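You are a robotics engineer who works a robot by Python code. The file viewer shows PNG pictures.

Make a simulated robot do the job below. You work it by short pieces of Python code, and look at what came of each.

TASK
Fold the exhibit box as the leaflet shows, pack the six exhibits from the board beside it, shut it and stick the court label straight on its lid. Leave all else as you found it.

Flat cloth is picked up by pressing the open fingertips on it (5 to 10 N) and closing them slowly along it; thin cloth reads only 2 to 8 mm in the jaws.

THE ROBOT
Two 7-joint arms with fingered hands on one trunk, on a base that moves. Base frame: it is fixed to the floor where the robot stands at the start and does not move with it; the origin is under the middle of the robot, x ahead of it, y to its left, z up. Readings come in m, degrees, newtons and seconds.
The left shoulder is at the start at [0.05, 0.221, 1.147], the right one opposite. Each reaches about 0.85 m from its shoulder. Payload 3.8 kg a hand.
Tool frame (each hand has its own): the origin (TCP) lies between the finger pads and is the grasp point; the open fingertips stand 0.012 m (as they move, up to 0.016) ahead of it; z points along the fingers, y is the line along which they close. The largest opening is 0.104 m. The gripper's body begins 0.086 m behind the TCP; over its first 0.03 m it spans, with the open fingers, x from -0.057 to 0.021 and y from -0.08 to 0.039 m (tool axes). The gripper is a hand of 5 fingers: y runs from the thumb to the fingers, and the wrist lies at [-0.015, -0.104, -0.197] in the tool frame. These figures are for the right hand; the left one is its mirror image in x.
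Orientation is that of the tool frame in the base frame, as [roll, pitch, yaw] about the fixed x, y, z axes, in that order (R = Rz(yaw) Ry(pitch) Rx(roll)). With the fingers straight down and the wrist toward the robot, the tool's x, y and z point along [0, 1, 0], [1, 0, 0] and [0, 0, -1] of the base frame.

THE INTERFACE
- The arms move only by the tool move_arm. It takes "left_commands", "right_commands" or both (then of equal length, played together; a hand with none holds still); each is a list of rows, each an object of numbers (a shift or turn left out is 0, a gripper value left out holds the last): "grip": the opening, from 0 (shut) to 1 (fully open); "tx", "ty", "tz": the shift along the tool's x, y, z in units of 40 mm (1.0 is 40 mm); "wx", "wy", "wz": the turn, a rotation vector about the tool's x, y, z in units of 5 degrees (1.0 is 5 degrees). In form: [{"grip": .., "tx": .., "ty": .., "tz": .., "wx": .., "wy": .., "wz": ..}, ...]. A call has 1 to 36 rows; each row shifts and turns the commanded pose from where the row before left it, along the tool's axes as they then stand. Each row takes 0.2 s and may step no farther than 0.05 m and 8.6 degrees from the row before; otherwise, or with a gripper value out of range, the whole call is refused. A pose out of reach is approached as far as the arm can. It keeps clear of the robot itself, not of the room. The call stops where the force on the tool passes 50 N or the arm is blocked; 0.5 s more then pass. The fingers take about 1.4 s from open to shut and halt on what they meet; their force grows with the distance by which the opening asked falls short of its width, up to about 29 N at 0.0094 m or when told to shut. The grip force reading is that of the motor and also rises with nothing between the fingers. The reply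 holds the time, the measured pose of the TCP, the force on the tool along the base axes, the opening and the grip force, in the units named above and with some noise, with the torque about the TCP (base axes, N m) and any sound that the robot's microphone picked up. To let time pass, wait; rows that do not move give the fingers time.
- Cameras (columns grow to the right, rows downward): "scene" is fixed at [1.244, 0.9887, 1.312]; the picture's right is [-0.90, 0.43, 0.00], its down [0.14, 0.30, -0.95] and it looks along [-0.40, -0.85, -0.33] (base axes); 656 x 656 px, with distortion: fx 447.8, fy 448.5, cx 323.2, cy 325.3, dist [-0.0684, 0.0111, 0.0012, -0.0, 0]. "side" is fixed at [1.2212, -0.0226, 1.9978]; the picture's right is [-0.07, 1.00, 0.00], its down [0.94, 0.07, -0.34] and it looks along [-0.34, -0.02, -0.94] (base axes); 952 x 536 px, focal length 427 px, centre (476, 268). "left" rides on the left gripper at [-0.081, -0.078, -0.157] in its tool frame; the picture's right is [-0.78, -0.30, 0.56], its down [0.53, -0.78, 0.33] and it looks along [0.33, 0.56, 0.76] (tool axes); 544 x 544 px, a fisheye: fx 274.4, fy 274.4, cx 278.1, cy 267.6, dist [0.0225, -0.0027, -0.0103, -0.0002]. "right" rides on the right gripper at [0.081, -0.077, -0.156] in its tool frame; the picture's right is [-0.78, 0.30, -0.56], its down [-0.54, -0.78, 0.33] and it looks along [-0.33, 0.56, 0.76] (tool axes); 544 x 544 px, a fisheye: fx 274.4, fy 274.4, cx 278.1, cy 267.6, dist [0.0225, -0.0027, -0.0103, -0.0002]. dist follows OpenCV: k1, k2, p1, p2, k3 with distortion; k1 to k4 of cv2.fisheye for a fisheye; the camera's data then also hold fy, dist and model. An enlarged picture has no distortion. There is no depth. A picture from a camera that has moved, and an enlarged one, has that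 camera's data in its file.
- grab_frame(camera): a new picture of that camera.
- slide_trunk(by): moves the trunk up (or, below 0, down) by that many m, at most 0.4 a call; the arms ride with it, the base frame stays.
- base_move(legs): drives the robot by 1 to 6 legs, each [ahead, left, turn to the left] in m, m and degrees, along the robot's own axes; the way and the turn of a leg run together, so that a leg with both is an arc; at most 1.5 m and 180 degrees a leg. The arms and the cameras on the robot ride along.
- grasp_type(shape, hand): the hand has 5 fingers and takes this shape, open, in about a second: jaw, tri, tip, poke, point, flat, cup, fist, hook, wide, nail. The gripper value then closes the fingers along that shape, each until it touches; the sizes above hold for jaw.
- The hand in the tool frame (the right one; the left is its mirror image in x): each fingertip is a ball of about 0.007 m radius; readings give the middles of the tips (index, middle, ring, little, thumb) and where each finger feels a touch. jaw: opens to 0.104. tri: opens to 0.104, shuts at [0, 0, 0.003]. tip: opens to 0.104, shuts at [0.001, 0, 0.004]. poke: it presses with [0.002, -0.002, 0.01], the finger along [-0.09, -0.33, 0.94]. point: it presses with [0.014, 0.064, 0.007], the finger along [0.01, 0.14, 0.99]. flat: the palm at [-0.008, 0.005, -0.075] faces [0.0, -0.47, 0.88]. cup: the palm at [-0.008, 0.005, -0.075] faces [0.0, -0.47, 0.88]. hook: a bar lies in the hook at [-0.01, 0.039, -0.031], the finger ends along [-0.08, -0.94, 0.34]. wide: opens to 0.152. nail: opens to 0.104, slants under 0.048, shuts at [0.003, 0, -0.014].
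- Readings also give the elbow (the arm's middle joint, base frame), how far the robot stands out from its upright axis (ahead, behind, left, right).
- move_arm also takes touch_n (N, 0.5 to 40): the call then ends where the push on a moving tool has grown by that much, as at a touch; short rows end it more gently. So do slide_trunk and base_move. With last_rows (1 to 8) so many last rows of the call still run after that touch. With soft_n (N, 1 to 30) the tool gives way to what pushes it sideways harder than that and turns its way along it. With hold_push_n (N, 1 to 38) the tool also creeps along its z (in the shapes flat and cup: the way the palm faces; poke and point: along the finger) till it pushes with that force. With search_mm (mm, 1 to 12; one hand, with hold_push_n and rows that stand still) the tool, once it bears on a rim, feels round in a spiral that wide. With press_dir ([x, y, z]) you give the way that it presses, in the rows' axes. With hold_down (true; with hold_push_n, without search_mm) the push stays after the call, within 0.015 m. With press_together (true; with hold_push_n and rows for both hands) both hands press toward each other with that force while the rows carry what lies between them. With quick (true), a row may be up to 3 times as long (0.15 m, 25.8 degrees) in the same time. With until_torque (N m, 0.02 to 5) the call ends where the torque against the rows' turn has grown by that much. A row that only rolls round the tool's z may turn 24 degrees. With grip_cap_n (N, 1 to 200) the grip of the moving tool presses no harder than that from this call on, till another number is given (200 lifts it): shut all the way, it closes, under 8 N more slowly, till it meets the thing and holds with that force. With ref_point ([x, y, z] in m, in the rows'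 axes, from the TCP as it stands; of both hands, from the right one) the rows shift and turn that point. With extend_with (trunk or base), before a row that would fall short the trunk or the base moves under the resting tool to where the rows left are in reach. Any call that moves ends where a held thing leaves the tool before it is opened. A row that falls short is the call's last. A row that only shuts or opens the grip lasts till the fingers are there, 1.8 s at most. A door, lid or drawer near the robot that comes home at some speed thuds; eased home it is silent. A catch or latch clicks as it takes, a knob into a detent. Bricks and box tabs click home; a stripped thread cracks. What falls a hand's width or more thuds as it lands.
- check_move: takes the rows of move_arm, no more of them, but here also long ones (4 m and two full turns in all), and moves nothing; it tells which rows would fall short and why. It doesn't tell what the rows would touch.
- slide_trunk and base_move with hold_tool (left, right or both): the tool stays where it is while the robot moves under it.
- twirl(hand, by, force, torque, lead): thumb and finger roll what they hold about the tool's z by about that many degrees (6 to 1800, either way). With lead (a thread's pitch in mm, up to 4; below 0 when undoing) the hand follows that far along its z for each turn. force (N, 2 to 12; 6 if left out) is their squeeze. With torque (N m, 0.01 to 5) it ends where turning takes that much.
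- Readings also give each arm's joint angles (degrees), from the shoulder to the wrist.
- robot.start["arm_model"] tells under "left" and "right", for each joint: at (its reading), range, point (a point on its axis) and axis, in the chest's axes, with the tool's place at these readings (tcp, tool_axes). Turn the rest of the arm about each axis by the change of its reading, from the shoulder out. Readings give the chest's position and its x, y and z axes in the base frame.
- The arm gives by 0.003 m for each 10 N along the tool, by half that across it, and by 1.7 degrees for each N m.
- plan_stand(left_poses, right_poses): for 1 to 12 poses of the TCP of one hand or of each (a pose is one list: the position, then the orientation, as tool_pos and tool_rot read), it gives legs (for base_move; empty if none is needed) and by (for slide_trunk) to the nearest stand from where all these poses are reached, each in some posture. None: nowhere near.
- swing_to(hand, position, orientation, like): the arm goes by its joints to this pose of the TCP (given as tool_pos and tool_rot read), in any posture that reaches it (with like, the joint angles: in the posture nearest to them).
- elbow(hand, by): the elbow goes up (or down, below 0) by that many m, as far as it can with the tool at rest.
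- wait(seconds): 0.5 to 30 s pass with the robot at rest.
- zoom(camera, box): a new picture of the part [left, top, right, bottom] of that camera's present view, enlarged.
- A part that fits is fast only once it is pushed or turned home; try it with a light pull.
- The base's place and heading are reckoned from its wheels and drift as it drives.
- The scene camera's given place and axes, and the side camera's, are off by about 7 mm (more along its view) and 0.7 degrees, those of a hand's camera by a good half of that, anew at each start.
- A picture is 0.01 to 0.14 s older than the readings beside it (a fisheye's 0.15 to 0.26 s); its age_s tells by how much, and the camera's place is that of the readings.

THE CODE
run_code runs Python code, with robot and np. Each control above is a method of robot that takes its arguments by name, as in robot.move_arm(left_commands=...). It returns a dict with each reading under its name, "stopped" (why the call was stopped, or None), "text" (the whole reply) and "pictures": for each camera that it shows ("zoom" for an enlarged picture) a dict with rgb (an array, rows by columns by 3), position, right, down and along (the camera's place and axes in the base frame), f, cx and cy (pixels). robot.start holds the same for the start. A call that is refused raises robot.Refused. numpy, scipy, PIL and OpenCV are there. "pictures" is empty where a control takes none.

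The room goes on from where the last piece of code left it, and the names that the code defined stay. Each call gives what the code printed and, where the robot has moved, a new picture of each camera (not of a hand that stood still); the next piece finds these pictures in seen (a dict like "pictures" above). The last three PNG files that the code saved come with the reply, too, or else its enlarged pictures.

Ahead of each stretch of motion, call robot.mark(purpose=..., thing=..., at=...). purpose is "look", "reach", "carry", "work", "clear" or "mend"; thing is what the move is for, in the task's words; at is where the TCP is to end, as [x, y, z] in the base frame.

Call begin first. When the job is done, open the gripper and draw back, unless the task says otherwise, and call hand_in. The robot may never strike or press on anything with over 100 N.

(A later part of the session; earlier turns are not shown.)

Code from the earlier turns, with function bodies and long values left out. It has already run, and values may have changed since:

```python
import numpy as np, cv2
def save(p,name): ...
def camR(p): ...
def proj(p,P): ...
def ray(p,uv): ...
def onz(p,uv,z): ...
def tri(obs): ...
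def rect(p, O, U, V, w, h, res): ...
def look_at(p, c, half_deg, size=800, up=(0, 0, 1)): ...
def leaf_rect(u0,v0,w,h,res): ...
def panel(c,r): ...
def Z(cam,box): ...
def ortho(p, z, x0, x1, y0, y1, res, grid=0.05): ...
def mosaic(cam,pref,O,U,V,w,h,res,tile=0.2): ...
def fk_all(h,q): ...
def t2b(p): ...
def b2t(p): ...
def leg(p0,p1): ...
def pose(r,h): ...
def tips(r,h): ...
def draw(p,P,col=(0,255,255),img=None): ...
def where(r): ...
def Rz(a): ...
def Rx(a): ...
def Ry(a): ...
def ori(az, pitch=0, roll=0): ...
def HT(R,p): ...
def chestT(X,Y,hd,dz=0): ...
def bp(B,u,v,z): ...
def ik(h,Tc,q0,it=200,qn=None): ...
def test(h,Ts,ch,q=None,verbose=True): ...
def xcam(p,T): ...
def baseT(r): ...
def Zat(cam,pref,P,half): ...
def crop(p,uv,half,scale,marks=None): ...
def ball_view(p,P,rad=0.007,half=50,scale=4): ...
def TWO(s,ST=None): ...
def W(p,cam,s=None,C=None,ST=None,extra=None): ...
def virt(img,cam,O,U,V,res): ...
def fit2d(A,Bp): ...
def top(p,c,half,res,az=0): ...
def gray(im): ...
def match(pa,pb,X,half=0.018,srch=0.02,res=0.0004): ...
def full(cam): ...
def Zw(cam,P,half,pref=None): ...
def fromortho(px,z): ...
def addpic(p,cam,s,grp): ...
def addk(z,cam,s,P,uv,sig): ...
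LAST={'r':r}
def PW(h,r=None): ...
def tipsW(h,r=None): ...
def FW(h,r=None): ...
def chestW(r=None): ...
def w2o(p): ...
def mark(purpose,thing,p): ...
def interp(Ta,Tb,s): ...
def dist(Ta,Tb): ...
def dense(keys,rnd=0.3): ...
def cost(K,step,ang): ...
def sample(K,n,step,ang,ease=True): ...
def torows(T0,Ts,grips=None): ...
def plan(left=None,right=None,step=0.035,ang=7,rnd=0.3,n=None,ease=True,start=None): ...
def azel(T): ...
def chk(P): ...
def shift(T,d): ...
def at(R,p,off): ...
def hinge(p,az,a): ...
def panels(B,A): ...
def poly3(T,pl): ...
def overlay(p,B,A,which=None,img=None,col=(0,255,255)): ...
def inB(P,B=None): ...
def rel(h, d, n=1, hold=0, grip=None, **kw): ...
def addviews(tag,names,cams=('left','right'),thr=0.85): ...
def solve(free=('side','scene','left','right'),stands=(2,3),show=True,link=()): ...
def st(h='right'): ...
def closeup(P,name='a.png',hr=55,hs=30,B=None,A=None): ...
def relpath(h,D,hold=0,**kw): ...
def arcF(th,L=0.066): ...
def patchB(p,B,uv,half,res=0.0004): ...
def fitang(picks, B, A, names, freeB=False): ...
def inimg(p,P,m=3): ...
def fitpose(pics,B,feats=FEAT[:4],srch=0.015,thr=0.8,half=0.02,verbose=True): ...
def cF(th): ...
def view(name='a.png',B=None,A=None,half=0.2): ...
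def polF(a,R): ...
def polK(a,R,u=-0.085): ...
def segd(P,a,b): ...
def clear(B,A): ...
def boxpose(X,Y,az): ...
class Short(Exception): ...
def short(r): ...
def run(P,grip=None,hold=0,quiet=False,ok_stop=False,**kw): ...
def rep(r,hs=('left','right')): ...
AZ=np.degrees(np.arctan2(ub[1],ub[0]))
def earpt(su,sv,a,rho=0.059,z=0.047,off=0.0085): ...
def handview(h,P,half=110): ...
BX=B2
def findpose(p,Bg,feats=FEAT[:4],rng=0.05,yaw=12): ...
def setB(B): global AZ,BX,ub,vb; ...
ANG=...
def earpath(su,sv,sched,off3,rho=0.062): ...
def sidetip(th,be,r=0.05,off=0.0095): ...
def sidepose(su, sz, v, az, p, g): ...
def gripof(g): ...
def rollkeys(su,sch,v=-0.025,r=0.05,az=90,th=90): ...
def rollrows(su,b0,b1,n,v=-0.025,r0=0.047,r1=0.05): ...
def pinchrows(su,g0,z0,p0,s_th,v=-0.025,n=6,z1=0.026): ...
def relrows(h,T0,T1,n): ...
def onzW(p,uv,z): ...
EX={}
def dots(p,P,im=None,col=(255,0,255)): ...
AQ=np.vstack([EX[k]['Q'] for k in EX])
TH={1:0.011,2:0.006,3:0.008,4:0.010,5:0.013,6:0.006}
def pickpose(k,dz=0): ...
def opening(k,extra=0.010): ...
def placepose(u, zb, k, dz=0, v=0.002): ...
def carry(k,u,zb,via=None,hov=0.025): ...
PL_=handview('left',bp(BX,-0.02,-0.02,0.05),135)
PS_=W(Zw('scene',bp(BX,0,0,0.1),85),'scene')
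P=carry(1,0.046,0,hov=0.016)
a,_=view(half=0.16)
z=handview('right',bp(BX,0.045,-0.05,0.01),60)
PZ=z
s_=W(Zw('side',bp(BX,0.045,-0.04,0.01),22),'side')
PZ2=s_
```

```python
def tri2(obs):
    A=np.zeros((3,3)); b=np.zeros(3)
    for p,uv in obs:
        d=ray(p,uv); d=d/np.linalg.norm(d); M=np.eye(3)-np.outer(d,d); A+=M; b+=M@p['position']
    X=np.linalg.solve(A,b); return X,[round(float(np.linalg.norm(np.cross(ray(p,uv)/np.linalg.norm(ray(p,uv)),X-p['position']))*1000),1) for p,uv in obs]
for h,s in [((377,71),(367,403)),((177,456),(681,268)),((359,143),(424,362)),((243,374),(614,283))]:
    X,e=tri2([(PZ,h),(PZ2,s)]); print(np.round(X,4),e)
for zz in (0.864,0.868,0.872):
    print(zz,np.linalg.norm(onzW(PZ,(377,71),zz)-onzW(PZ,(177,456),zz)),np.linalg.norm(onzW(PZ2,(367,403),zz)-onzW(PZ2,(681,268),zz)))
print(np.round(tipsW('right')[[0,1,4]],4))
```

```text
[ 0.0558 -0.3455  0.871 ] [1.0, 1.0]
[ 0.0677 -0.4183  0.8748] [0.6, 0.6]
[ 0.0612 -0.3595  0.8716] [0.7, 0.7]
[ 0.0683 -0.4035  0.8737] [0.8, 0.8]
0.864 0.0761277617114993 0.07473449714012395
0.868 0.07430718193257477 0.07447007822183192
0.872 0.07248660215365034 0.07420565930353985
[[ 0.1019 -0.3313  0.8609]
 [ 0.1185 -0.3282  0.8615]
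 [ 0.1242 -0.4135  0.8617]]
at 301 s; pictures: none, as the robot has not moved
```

```python
def pickpose(k,dz=0):
    e=EX[k]; R=ori(22.5); return at(R,np.array([e['c'][0]+0.001,e['c'][1],0.868+max(TH[k]/2,0.003)+dz]),[-0.001,0,0.0035])
def release(k,extra=0.009):
    mark('clear','exhibit %d'%k,shift(PW('right'),[0,0,0.1]))
    r=robot.move_arm(right_commands=[dict(grip=opening(k,extra)),dict(tx=0.0)]); LAST['r']=r
    if r.get('heard'): print('heard',r['heard'])
def reach(k,via=None):
    T0=PW('right'); u0=inB(np.array([T0[:3,3]]))[0][0]
    K=[HT(T0[:3,:3],bp(BX,u0,0.0,0.115)),HT(ori(AZ+76),bp(BX,0.2,-0.012,0.118))]+(via or [])+[pickpose(k,0.07),pickpose(k,0.013)]
    P=plan(right=K,step=0.04,ang=8,rnd=0.25); n=len(P['right'][1]); k0=next(i for i,T in enumerate(P['right'][1]) if T[2,3]>0.93)
    g=[None]*n; g[k0]=opening(k,0.011); mark('reach','exhibit %d'%k,pickpose(k))
    run(P,grip={'right':g})
    return rel('right',pickpose(k)[:3,3]-PW('right')[:3,3],n=3,touch_n=3)
release(1); r=reach(2); print(np.round(tipsW('right')[[0,1,4]],4))
b=W(Zw('scene',EX[2]['c'],40),'scene'); save(b['rgb'],'b.png')
z=handview('right',EX[2]['c'],110); save(dots(z,AQ),'c.png')
a,_=view(half=0.16); save(a['rgb'],'a.png')
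```

```text
t 306.6 stopped:  {}
  right [ 0.1321 -0.6732  0.8878] az,roll,pitch [22.8  0.2 -0. ] F [ 1.   0.5 -0.1] gap 0.0824 gf 0.1 q [ 40.  59. -30. 107.  60. -66.  12.]
t 307.5 stopped:  {}
  right [ 0.1334 -0.6716  0.8735] az,roll,pitch [22.9  0.2 -0. ] F [-1.1  0.8  0. ] gap 0.0824 gf 0.1 q [ 39.  59. -31. 106.  59. -65.  11.]
[[ 0.1746 -0.6438  0.8688]
 [ 0.1813 -0.66    0.8698]
 [ 0.087  -0.6912  0.8704]]
at 308 s; pictures: scene, right, side, b.png, c.png, a.png
```

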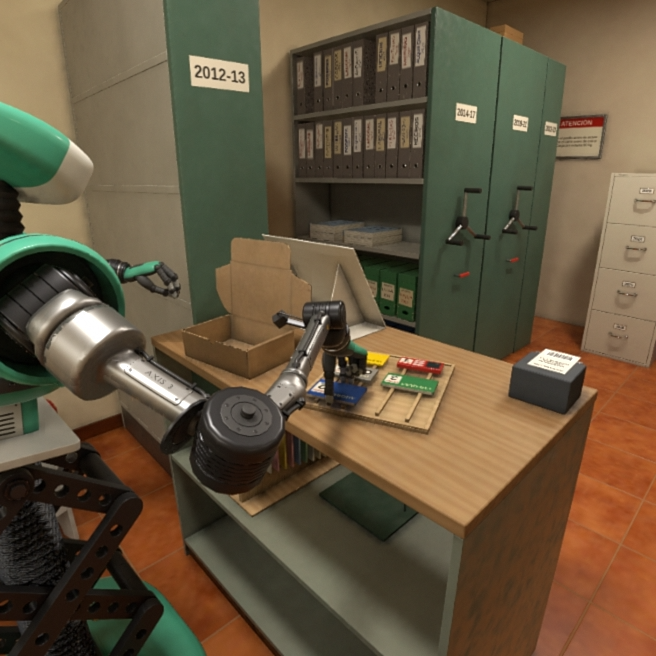

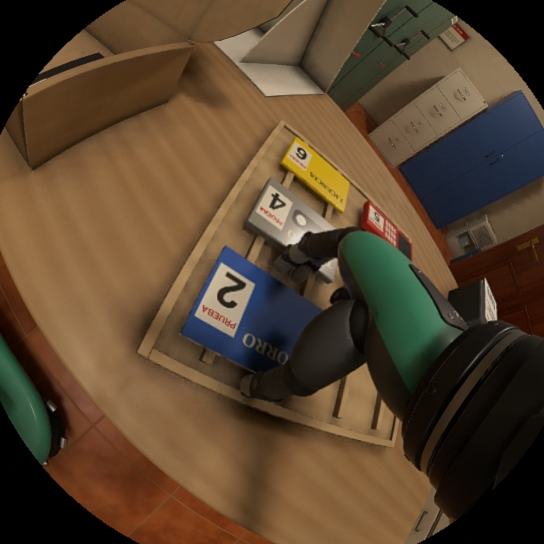

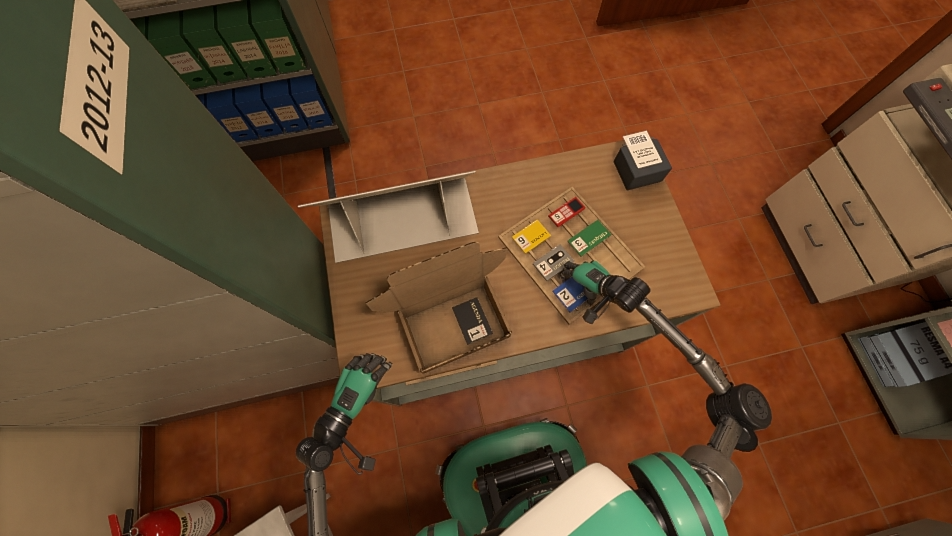

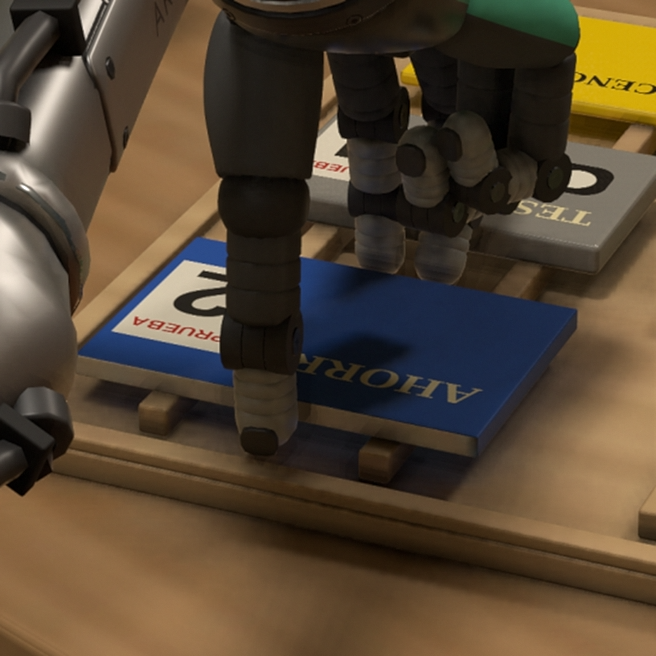

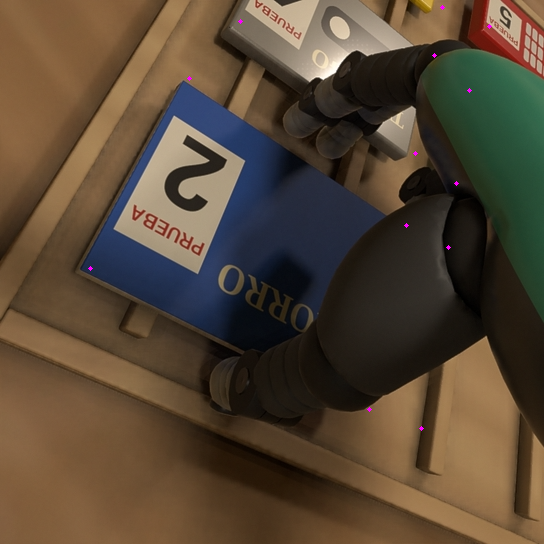

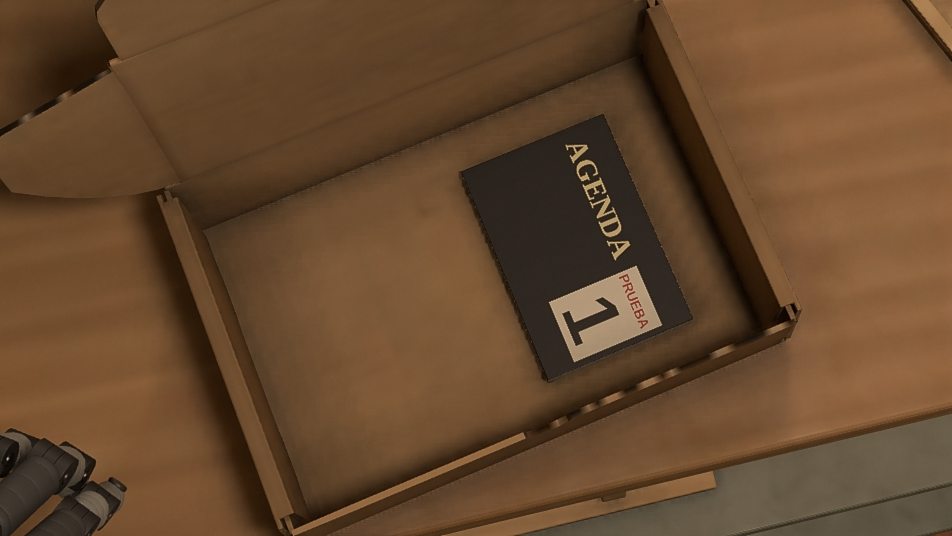

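```python
def grab(k):
    r=robot.move_arm(right_commands=[dict(grip=max(0,opening(k,-0.02))),dict(tx=0.0)],grip_cap_n=12); LAST['r']=r; rep(r,['right'])
    assert abs(r['right_finger_gap']-EX[k]['W'])<0.008, 'width'
def carry(k,u,zb,via=None,hov=0.014):
    T0=PW('right'); over=placepose(u,0,k,0.1)
    K=[shift(T0,[0,0,0.07])]+(via or [])+[HT(ori(AZ+76),bp(BX,0.2,-0.012,0.116)),over,placepose(u,zb,k,hov)]
    return plan(right=K,step=0.036,ang=8,rnd=0.25)
def put(k,u,zb,via=None):
    mark('carry','exhibit %d'%k,placepose(u,zb,k))
    run(carry(k,u,zb,via))
    r=rel('right',[0,0,-0.02],n=4,touch_n=2); st('right'); return r
grab(2); r=put(2,0.046,0.011)
a,_=view(half=0.16); save(a['rgb'],'a.png')
z=handview('right',bp(BX,0.04,-0.02,0.02),110); save(z['rgb'],'b.png')
```

```text
t 309.0 stopped:  {'left_mean force': [0.18, -0.26, -0.09], 'right_mean force': [-0.08, -0.11, 0.02], 'right_touch': [[0.0102, 0.0375, 0.0039], [-0.0087, 0.0384, 0.0042], None, None, [0.0002, -0.0367, 0.0037]]}
  right [ 0.1335 -0.6717  0.8738] az,roll,pitch [22.9  0.2 -0. ] F [-0.2 -0.1  0.5] gap 0.0699 gf 12.3 q [ 39.  59. -31. 106.  59. -65.  11.]
t 310.3 stopped: stopped in row 5 (right hand): the held thing left the tool; the commanded pose is now the {}
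  right [ 0.1332 -0.6536  0.9357] az,roll,pitch [30.5  0.   0.2] F [-0.4  0.1 -0.4] gap 0.0517 gf 0.1 q [ 48.  57. -30. 107.  66. -73.   4.]
Traceback (most recent call last):
  File "code124", line 12, in <module>
    grab(2); r=put(2,0.046,0.011)
               ~~~^^^^^^^^^^^^^^^
  File "code124", line 10, in put
    run(carry(k,u,zb,via))
    ~~~^^^^^^^^^^^^^^^^^^^
  File "code58", line 15, in run
    if short(r) or (r['stopped'] and not ok_stop): raise Short(str(short(r))+str(r['stopped']))
                                                   ^^^^^^^^^^^^^^^^^^^^^^^^^^^^^^^^^^^^^^^^^^^^
Short: []stopped in row 5 (right hand): the held thing left the tool; the commanded pose is now the measured one
at 310 s; pictures: scene, right, side
```

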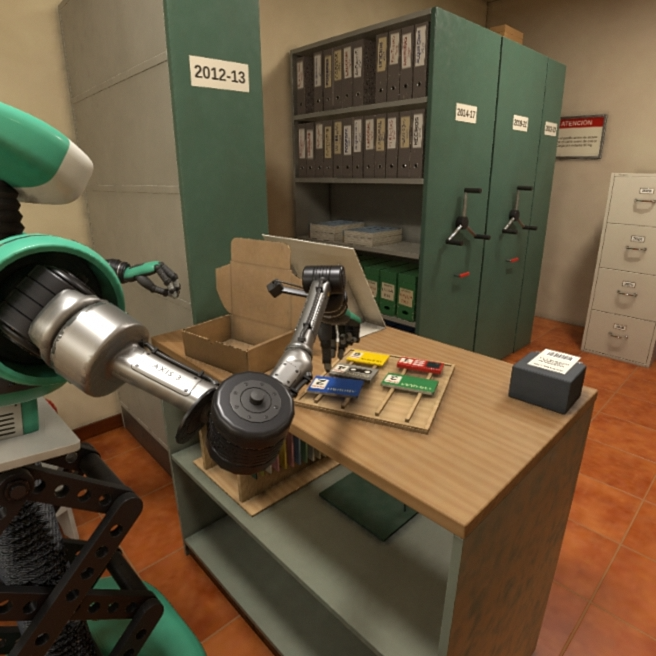

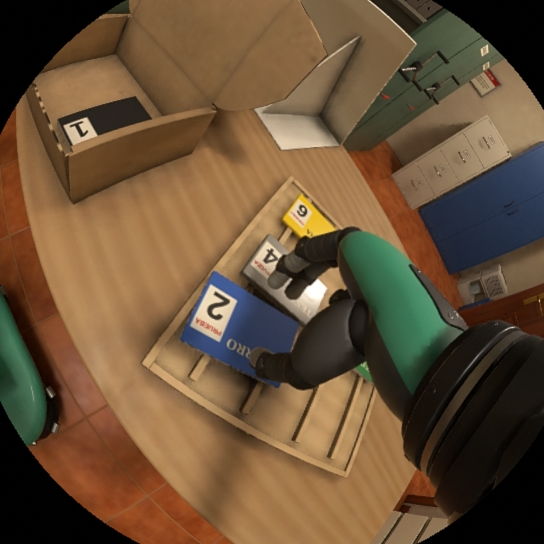

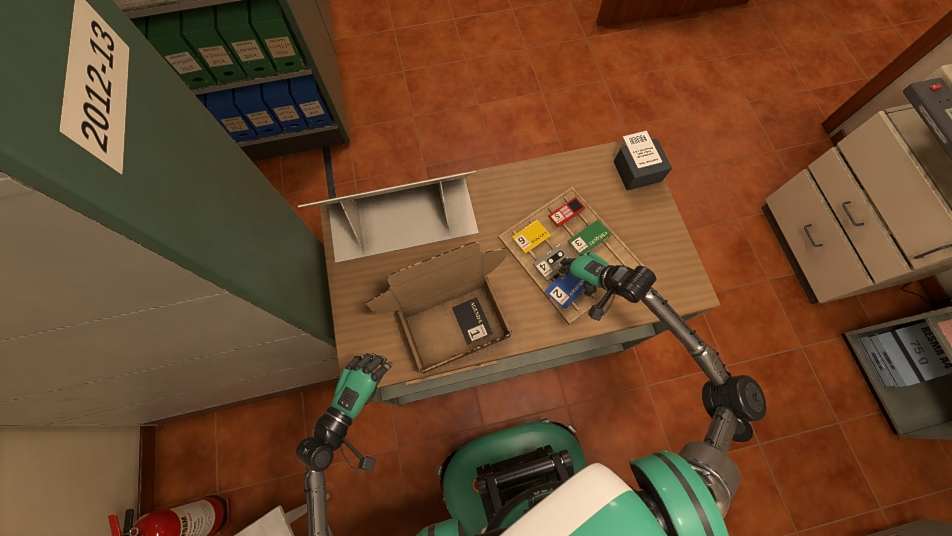

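```python
z=handview('right',EX[2]['c']+[0.01,0.02,0],110); save(z['rgb'],'a.png'); PZ=z
s_=W(Zw('side',EX[2]['c']+[0.02,0.02,0],34),'side'); save(s_['rgb'],'b.png'); PZ2=s_
b=W(Zw('scene',EX[2]['c']+[0.01,0.02,0.02],48),'scene'); save(dots(b,tipsW('right')),'c.png'); PZ3=b
```

```text
at 310 s; pictures: a.png, b.png, c.png
```

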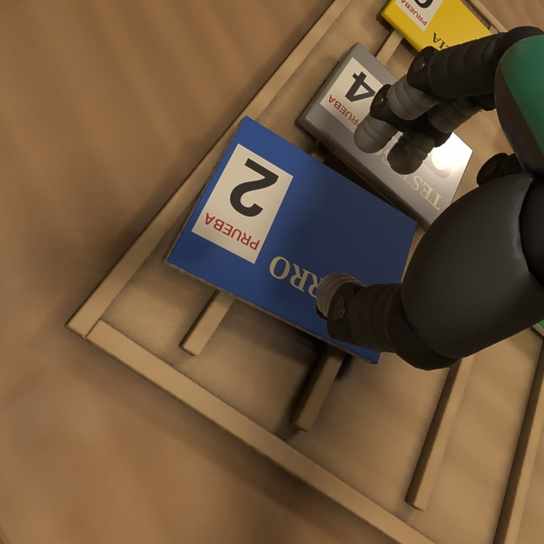

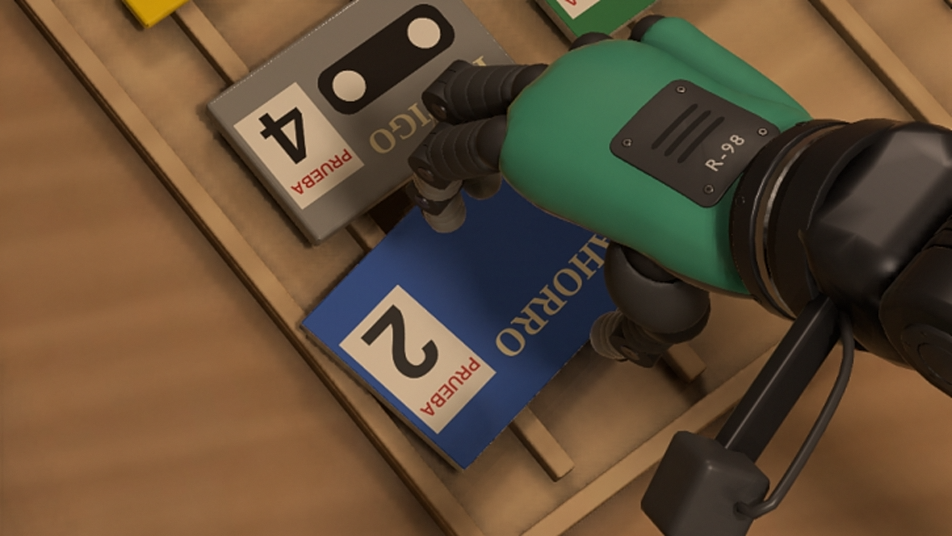

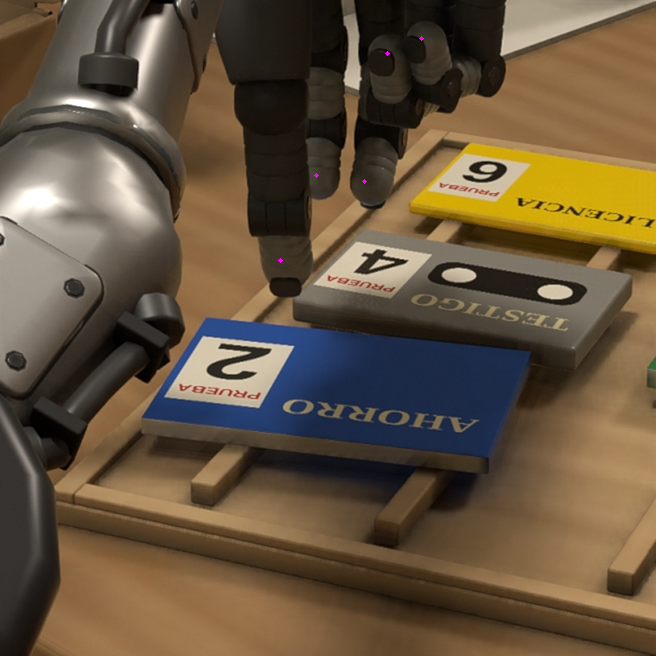

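```python
for h,s,c in [((246,116),(304,323),(205,319)),((166,259),(465,468),(142,418)),((378,364),None,(489,458)),((417,221),None,(531,352))]:
    obs=[(PZ,h),(PZ3,c)]+([(PZ2,s)] if s else [])
    X,e=tri2(obs); print(np.round(X,4),e)
Q=np.array([onzW(PZ,uv,0.870) for uv in [(246,116),(417,221),(378,364),(166,259)]]); print(np.round(Q,4))
L=((Q[1]-Q[0])+(Q[2]-Q[3]))/2; az=np.degrees(np.arctan2(L[1],L[0]))+90; print(Q.mean(0),np.linalg.norm(L),az, np.linalg.norm(Q[0]-Q[3]))
C4=np.array([onzW(PZ2,uv,0.873) for uv in [(207,105),(318,241)]]); print(C4, EX[4]['Q'])
# gap along the item's far edge to the cassette's near edge
n4=Rz(22.3)@[1,0,0]; 
for f in (0,0.25,0.4,0.5,0.6,0.75,1):
    p=Q[0]+(Q[1]-Q[0])*f; print(f,round(float((C4[1]-p)@n4),4),'along rails',round(float((p-EX[4]['c'])@(Rz(22.3)@[0,-1,0])),4))
for uv in [(190,352),(301,427)]: print('rail',round(float((onzW(PZ,uv,0.864)-EX[4]['c'])@(Rz(22.3)@[0,-1,0])),4))
```

```text
[ 0.1483 -0.5895  0.8705] [3.7, 1.7, 2.3]
[ 0.0857 -0.6274  0.8702] [1.5, 0.5, 1.1]
[ 0.14   -0.7231  0.8725] [0.6, 0.6]
[ 0.2018 -0.6849  0.8739] [0.1, 0.1]
[[ 0.1499 -0.5929  0.87  ]
 [ 0.2048 -0.686   0.87  ]
 [ 0.1406 -0.7238  0.87  ]
 [ 0.0862 -0.6289  0.87  ]]
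[ 0.14537109 -0.65789543  0.87      ] 0.10876310860087005 30.164431045210854 0.07319225579532276
[[ 0.23322802 -0.57579725  0.873     ]
 [ 0.17519929 -0.59980855  0.873     ]] [[ 0.23585283 -0.57729893  0.873     ]
 [ 0.27060643 -0.66656601  0.873     ]
 [ 0.21455635 -0.69126906  0.873     ]
 [ 0.17822257 -0.60028942  0.873     ]]
0 0.0208 along rails -0.0663
0.25 0.0169 along rails -0.0396
0.4 0.0146 along rails -0.0235
0.5 0.0131 along rails -0.0128
0.6 0.0115 along rails -0.0021
0.75 0.0092 along rails 0.0139
1 0.0054 along rails 0.0407
rail -0.027
rail 0.0315
at 310 s; pictures: none, as the robot has not moved
```

```python
c2=Q.mean(0); FT=np.array([-0.001,0.0487,0.004])
def ftpose(c,az,z): return at(ori(az),np.array([*(c[:2]+(Rz(az)@[0.028,0,0])[:2]),z]),FT)
D0=ftpose(c2,30.2,0.890); D1=ftpose(EX[2]['c']+Rz(22.5)@[0.003,0,0],22.5,0.88)
mark('mend','exhibit 2',D1)
run(plan(right=[shift(D0,[0,0,0.02]),D0],step=0.02),grip={'right':opening(2,0.011)})
r=rel('right',[0,0,-0.016],n=3,touch_n=2); print(np.round(tipsW('right')[[0,1,4]],4))
T0=PW('right'); zt=T0[2,3]
T1=D1.copy(); T1[2,3]=zt-0.0015
r=run({'right':(T0,[shift(T0,[0,0,-0.0015])]+[interp(shift(T0,[0,0,-0.0015]),T1,f) for f in (0.2,0.45,0.75,1)])})
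z=handview('right',EX[2]['c'],110); save(dots(z,AQ),'a.png'); PZ=z
b=W(Zw('scene',EX[2]['c']+[0.01,0.0,0.01],44),'scene'); save(dots(b,AQ),'c.png')
```

```text
t 311.4 stopped:  {}
  right [ 0.1278 -0.6668  0.8943] az,roll,pitch [29.9 -0.2  0.1] F [ 1.  -0.7  0.2] gap 0.085 gf 0.0 q [ 41.  59. -29. 107.  65. -67.   3.]
t 312.6 stopped: stopped in row 3 (right hand): the force on the tool changed by as much as was asked; the  {'right_touch': [None, [-0.0122, 0.0505, 0.0112], None, None, None]}
  right [ 0.1269 -0.666   0.8843] az,roll,pitch [29.9 -0.2  0.2] F [ 0.1 -0.   0.5] gap 0.0857 gf 0.1 q [ 40.  59. -30. 106.  64. -65.   3.]
[[ 0.1654 -0.635   0.8803]
 [ 0.1738 -0.6492  0.8802]
 [ 0.0838 -0.6908  0.8814]]
t 314.2 stopped:  {'right_touch': [None, [-0.0102, 0.0509, 0.0119], None, None, None]}
  right [ 0.1143 -0.6785  0.8842] az,roll,pitch [22.5  0.   0. ] F [1.4 0.9 3.1] gap 0.0859 gf 0.0 q [ 36.  63. -28. 111.  60. -65.  13.]
at 314 s; pictures: scene, right, side, a.png, c.png
```

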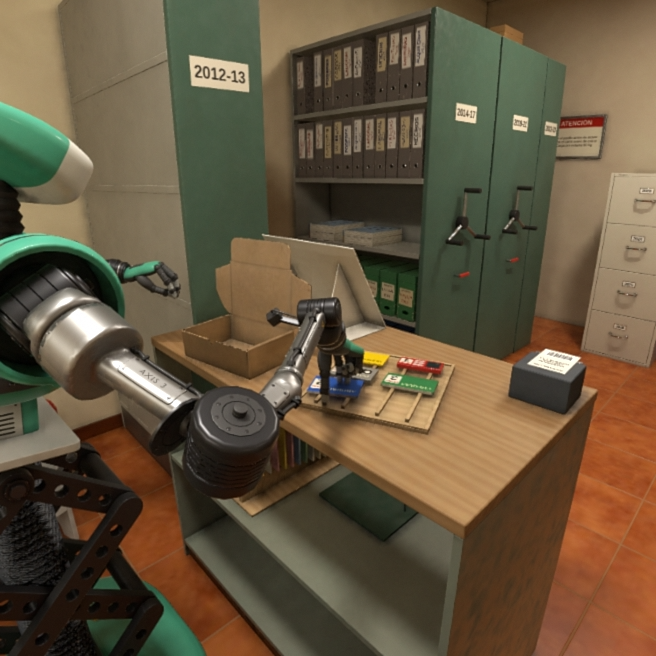

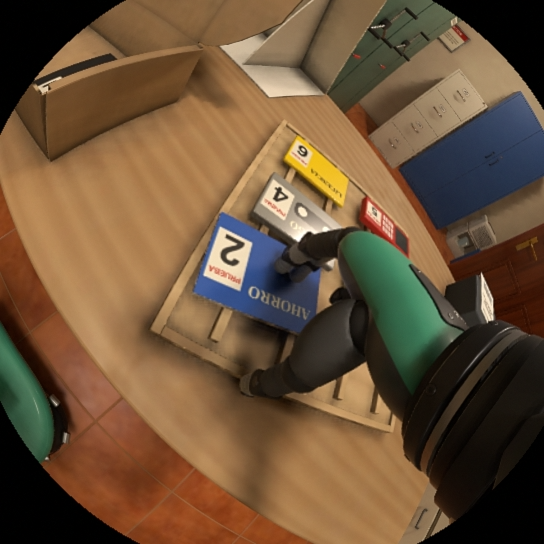

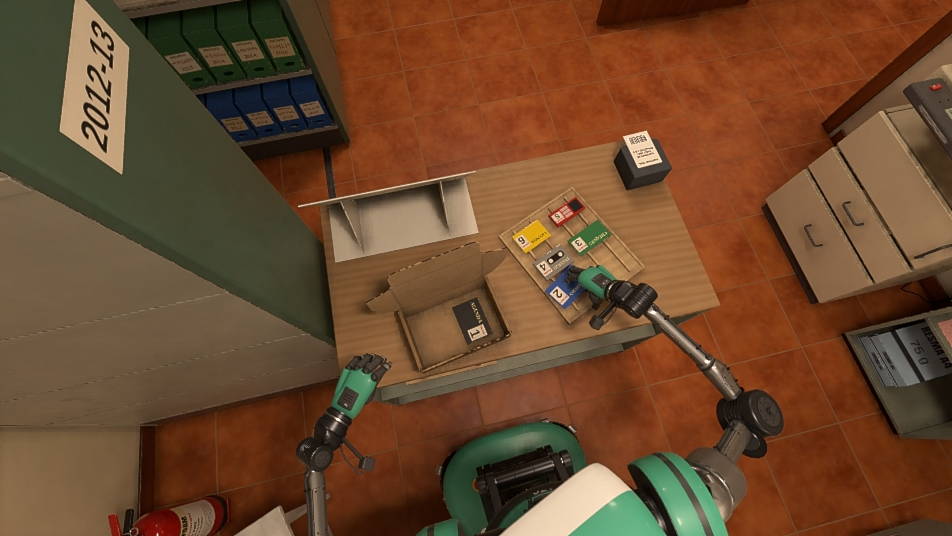

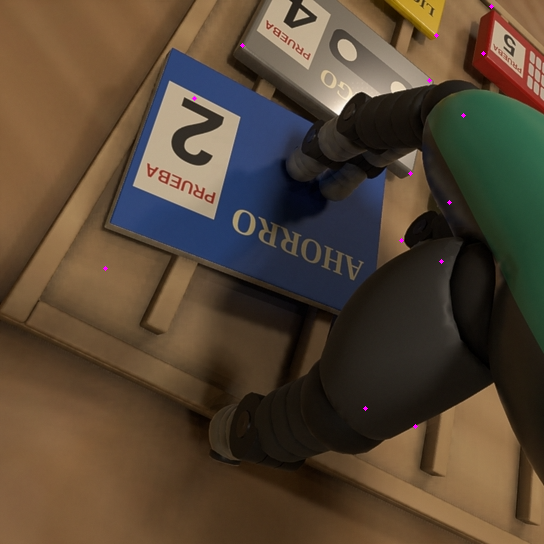

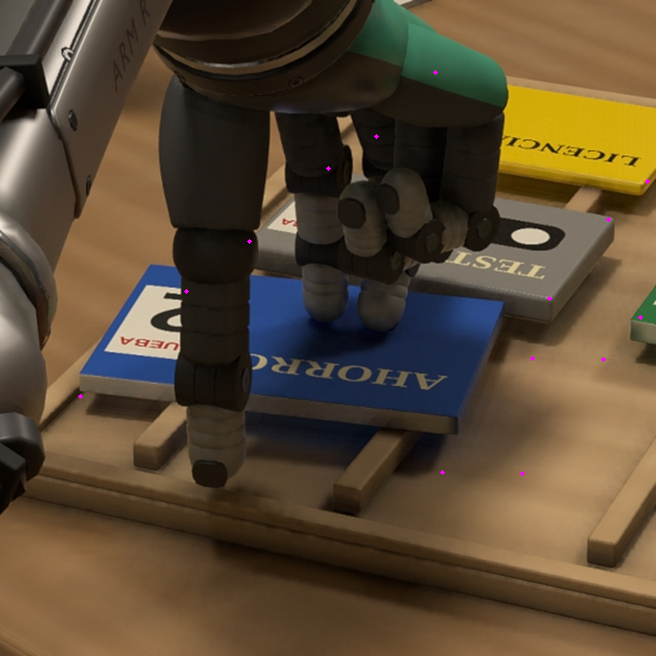

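```python
Qa=np.array([onzW(PZ,uv,0.873) for uv in [(173,48),(106,226)]]); print(np.round(Qa,4))
Qb=np.array([onzW(b,uv,0.870) for uv in [(149,266),(503,301),(457,418),(81,374)]]); print(np.round(Qb,4))
Q=np.array([onzW(PZ2,uv,0.870) for uv in [(304,323),(465,468)]]); print(np.round(Q,4))
az2=30.2; hx=Rz(az2)@[1,0,0]; hy=Rz(az2)@[0,-1,0]
c2=(Qa[0]+Qa[1])/2+hy*0.0548; print(c2)
g2=c2+hy*0.008; far=g2+hx*0.0367
def fp(off,z): return at(ori(az2),np.array([*(far+hx*off)[:2],z]),FT)
mark('mend','exhibit 2',fp(0.009,0.868))
T0=PW('right')
K=[shift(T0,[0,0,0.007]),fp(-0.004,0.886),fp(0.003,0.882),fp(0.007,0.8785),fp(0.0095,0.876)]
rel('right',[0,0,0.006],n=1)
r=run(plan(right=K[1:],step=0.008,rnd=0),touch_n=4,ok_stop=True); print(np.round(tipsW('right')[[0,1,4]],4))
z=handview('right',EX[2]['c'],110); save(z['rgb'],'a.png')
b=W(Zw('scene',EX[2]['c']+[0.01,0.0,0.01],44),'scene'); save(b['rgb'],'c.png')
```

```text
[[ 0.1489 -0.5881  0.873 ]
 [ 0.0846 -0.6262  0.873 ]]
[[ 0.1483 -0.5869  0.87  ]
 [ 0.2082 -0.6787  0.87  ]
 [ 0.1439 -0.7194  0.87  ]
 [ 0.086  -0.6266  0.87  ]]
[[ 0.1482 -0.5872  0.87  ]
 [ 0.0856 -0.6264  0.87  ]]
[ 0.14430817 -0.65447429  0.873     ]
t 314.8 stopped:  {}
  right [ 0.1154 -0.6795  0.8876] az,roll,pitch [22.6  0.  -0.4] F [ 0.7 -0.6  0.4] gap 0.0851 gf 0.1 q [ 36.  63. -28. 111.  61. -66.  13.]
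t 316.8 stopped:  {}
  right [ 0.1466 -0.6602  0.8803] az,roll,pitch [30.1  0.3  0.3] F [-0.8  0.2  0. ] gap 0.0858 gf 0.1 q [ 43.  55. -31. 102.  63. -66.   1.]
[[ 0.185  -0.629   0.8765]
 [ 0.1924 -0.6423  0.8767]
 [ 0.1036 -0.6851  0.8773]]
at 317 s; pictures: scene, right, side, a.png, c.png
```

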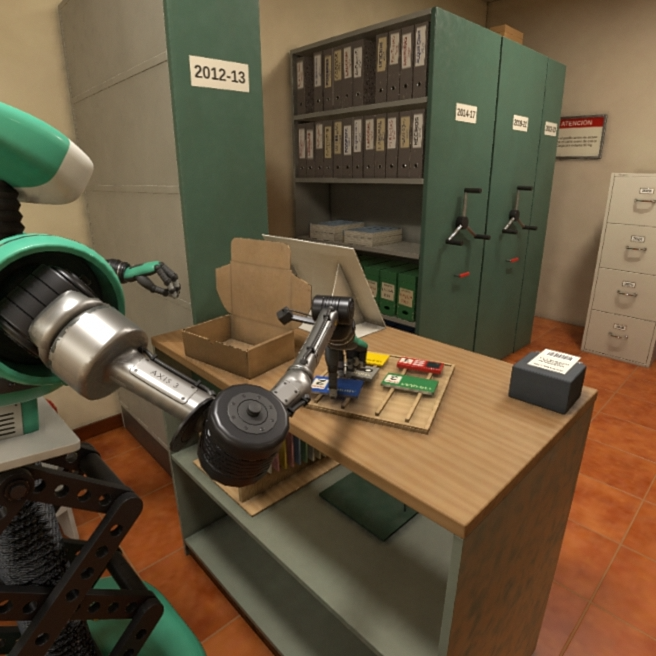

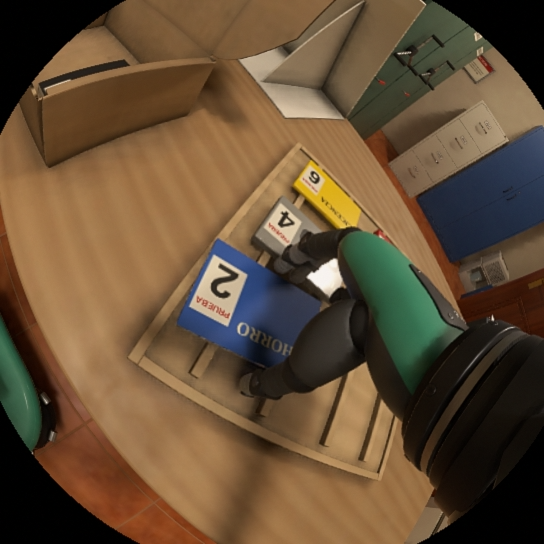

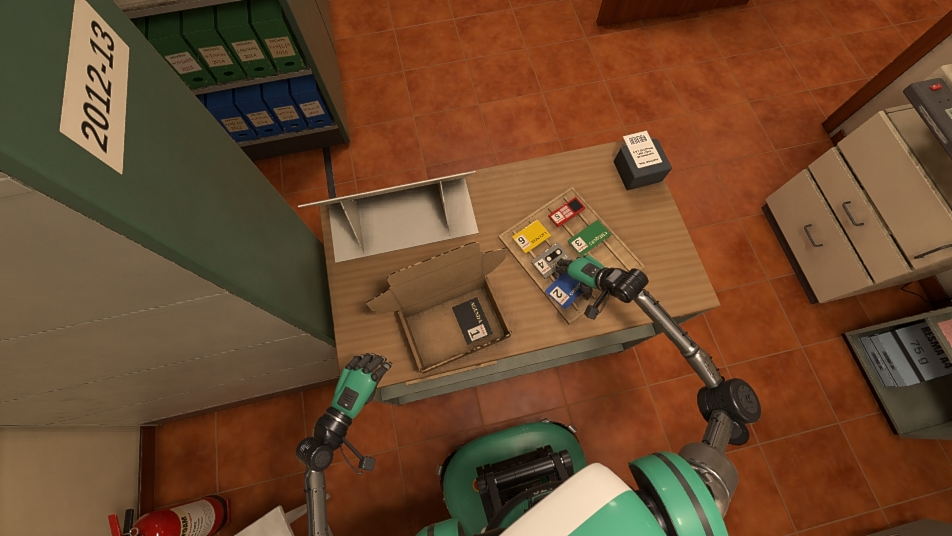

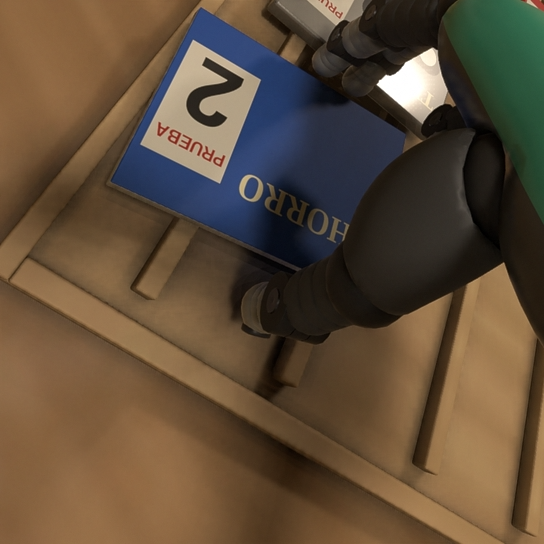

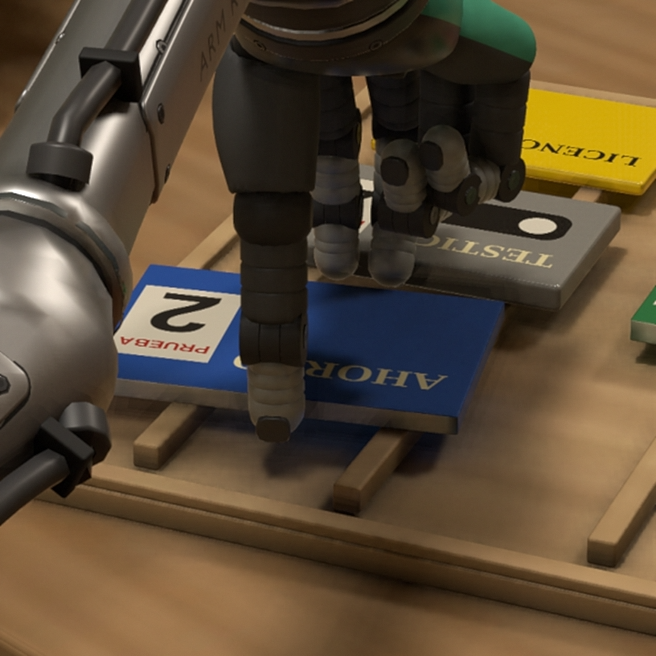

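```python
r=rel('right',[-0.001,-0.0005,-0.013],n=4,touch_n=2); print(np.round(tipsW('right')[[0,1,4]],4))
zfl=tipsW('right')[[0,1,4],2].mean()
r=robot.move_arm(right_commands=[dict(grip=opening(2,-0.02),tz=-0.02),dict(tx=0.0)],grip_cap_n=8); LAST['r']=r; rep(r,['right']); print(r['right_fingertips'])
b=W(Zw('scene',EX[2]['c']+[0.01,0.0,0.01],44),'scene'); save(b['rgb'],'b.png')
r=rel('right',[0,0,0.016],n=4,hold=3); print(r['right_fingertips'])
b=W(Zw('scene',EX[2]['c']+[0.01,0.0,0.01],44),'scene'); save(b['rgb'],'c.png')
```

```text
t 318.3 stopped: stopped in row 4 (right hand): the force on the tool changed by as much as was asked; the  {'right_touch': [None, [-0.0131, 0.0505, 0.0113], None, None, None]}
  right [ 0.1453 -0.6621  0.8703] az,roll,pitch [30.   0.3  0.4] F [-0.  -0.2  2. ] gap 0.0858 gf 0.1 q [ 41.  55. -31. 102.  63. -65.   1.]
[[ 0.1837 -0.631   0.8666]
 [ 0.1925 -0.6443  0.8667]
 [ 0.1023 -0.687   0.8673]]
t 319.8 stopped:  {'right_touch': [[0.0074, 0.0368, 0.0044], [-0.0094, 0.036, 0.0042], None, None, [0.0005, -0.0387, 0.0032]]}
  right [ 0.1454 -0.662   0.8707] az,roll,pitch [30.1  0.3  0.3] F [-0.1  0.2  0.8] gap 0.0731 gf 7.9 q [ 42.  55. -31. 102.  63. -65.   1.]
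[[0.0072, 0.0407, 0.0039], [-0.0094, 0.0415, 0.0037], [-0.0246, -0.0072, -0.0625], [-0.0353, -0.009, -0.0665], [-0.0003, -0.0437, 0.0028]]
t 321.4 stopped:  {'left_mean force': [0.1, 0.0, -0.28], 'right_mean force': [0.07, -0.1, -0.22], 'right_touch': [[0.0096, 0.0361, 0.0044], [-0.0092, 0.0364, 0.0042], None, None, [0.0002, -0.0383, 0.0027]]}
  right [ 0.1444 -0.6618  0.887 ] az,roll,pitch [30.1  0.3  0.3] F [ 0.  -0.3 -0.1] gap 0.0728 gf 7.6 q [ 43.  55. -31. 102.  64. -67.   1.]
[[0.0093, 0.0412, 0.0048], [-0.0094, 0.0415, 0.0037], [-0.0244, -0.0051, -0.0642], [-0.0369, -0.005, -0.071], [-0.0003, -0.0437, 0.0028]]
at 321 s; pictures: scene, right, side, b.png, c.png
```

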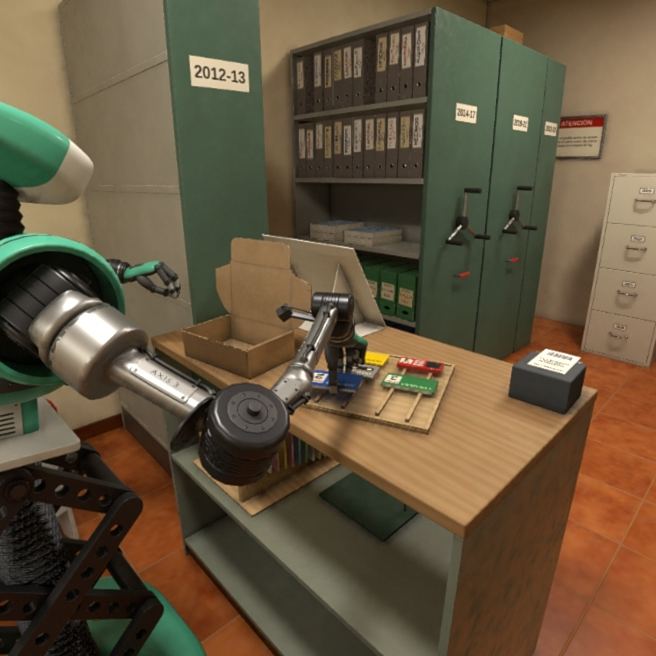

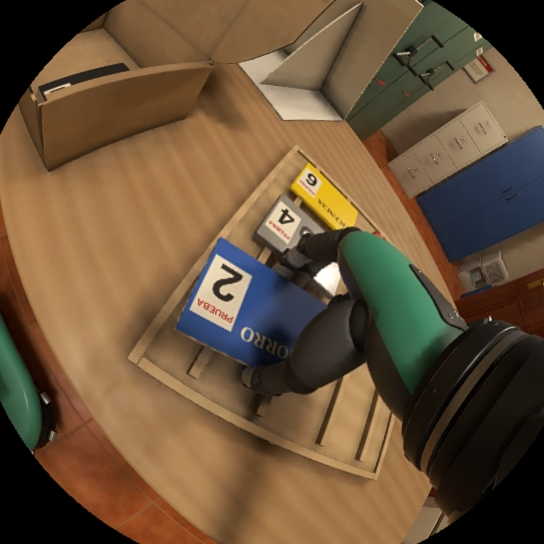

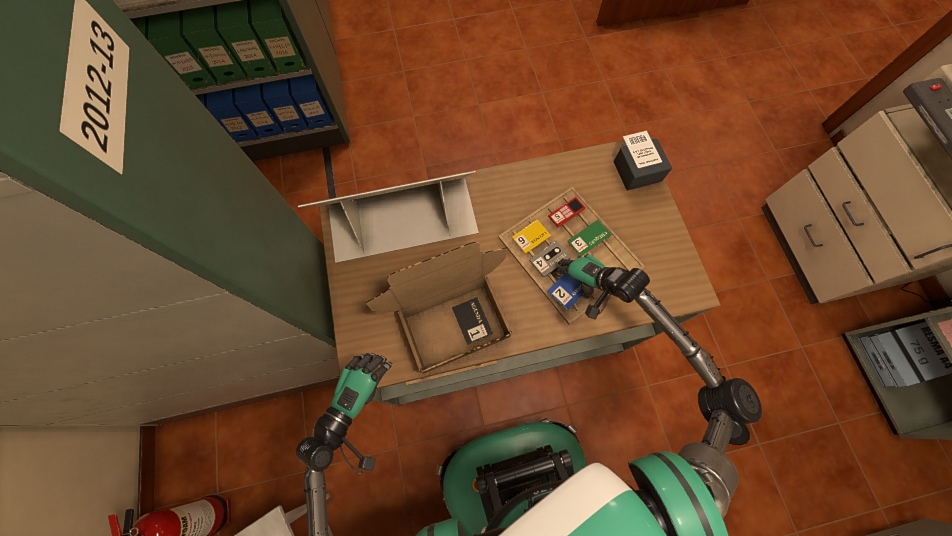

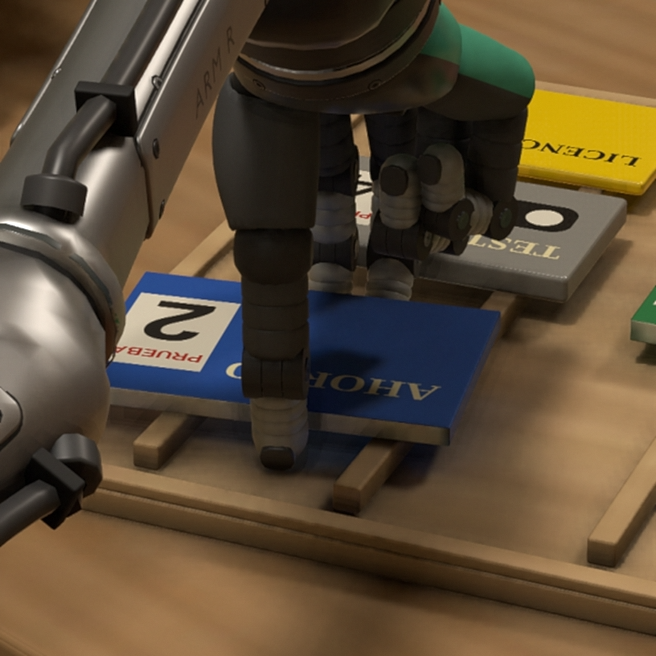

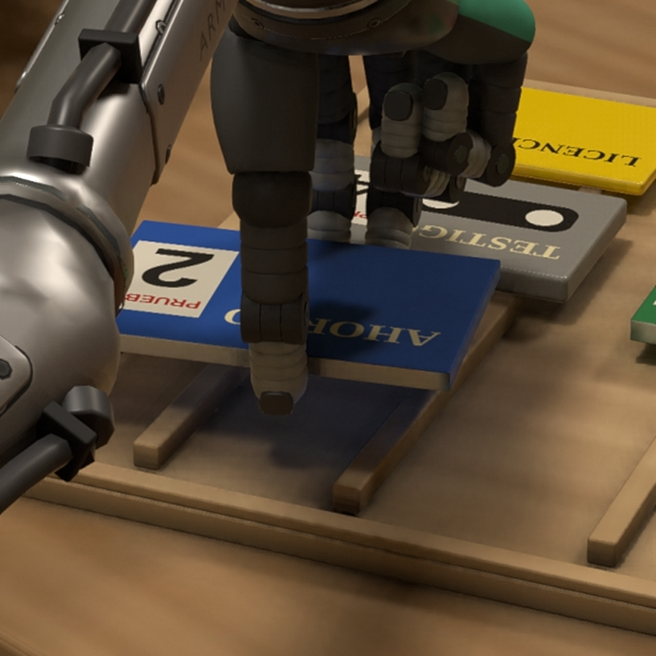

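```python
def placepose(u,zb,k,dz=0,v=0.002):
    # the tips' middles are level with the exhibit's underside
    return at(ori(AZ+90),bp(BX,u,v,0.002+max(zb+0.001,0.008)+dz),[-0.001,0,0.0035])
def carry(k,u,zb,via=None,hov=0.012,v=0.002,step=0.026):
    T0=PW('right'); over=placepose(u,0,k,0.1,v)
    K=[HT(T0[:3,:3],[T0[0,3],T0[1,3],0.945])]+(via or [])+[HT(ori(AZ+76),bp(BX,0.2,-0.012,0.116)),over,placepose(u,zb,k,hov,v)]
    return plan(right=K,step=step,ang=7,rnd=0.25)
def put(k,u,zb,via=None,v=0.002):
    mark('carry','exhibit %d'%k,placepose(u,zb,k,0,v))
    run(carry(k,u,zb,via,v=v))
    r=rel('right',[0,0,-0.016],n=4,touch_n=1.5); st('right'); return r
r=put(2,0.046,0.011,v=0.010)
a,_=view(half=0.16); save(a['rgb'],'a.png')
z=handview('right',bp(BX,0.04,-0.02,0.02),110); save(z['rgb'],'b.png')
PE=W(Zw('side',np.array([0.28,-0.67,0.87]),56),'side'); save(dots(PE,AQ),'c.png')
```

```text
t 325.9 stopped:  {'right_touch': [[0.0087, 0.0363, 0.0043], [-0.0088, 0.0372, 0.0047], None, None, [0.0003, -0.0399, 0.0031]]}
  right [ 0.1253 -0.3694  0.8784] az,roll,pitch [99.8  0.1 -0.3] F [0.2 0.3 0.3] gap 0.0728 gf 8.0 q [ 68.  11. -50.  65.  79. -83. -56.]
t 327.4 stopped: stopped in row 4 (right hand): the force on the tool changed by as much as was asked; the  {'right_touch': [[0.0093, 0.0357, 0.004], [-0.0088, 0.036, 0.0038], None, None, [0.0001, -0.0383, 0.0044]]}
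  right [ 0.1241 -0.3688  0.8657] az,roll,pitch [99.8  0.1 -0.3] F [ 0.1 -0.   0.4] gap 0.0721 gf 8.6 q [ 67.  11. -50.  65.  79. -82. -58.]
   tips [[0.0035, -0.0015, 0.0095], [0.0883, 0.0085, 0.0119]] [0.0093, 0.0412, 0.0048] Fbox [0.  0.1 0.4] touch [[0.0093, 0.0357, 0.004], [-0.0088, 0.036, 0.0038], None, None, [0.0001, -0.0383, 0.0044]]
at 327 s; pictures: scene, right, side, a.png, b.png, c.png
```

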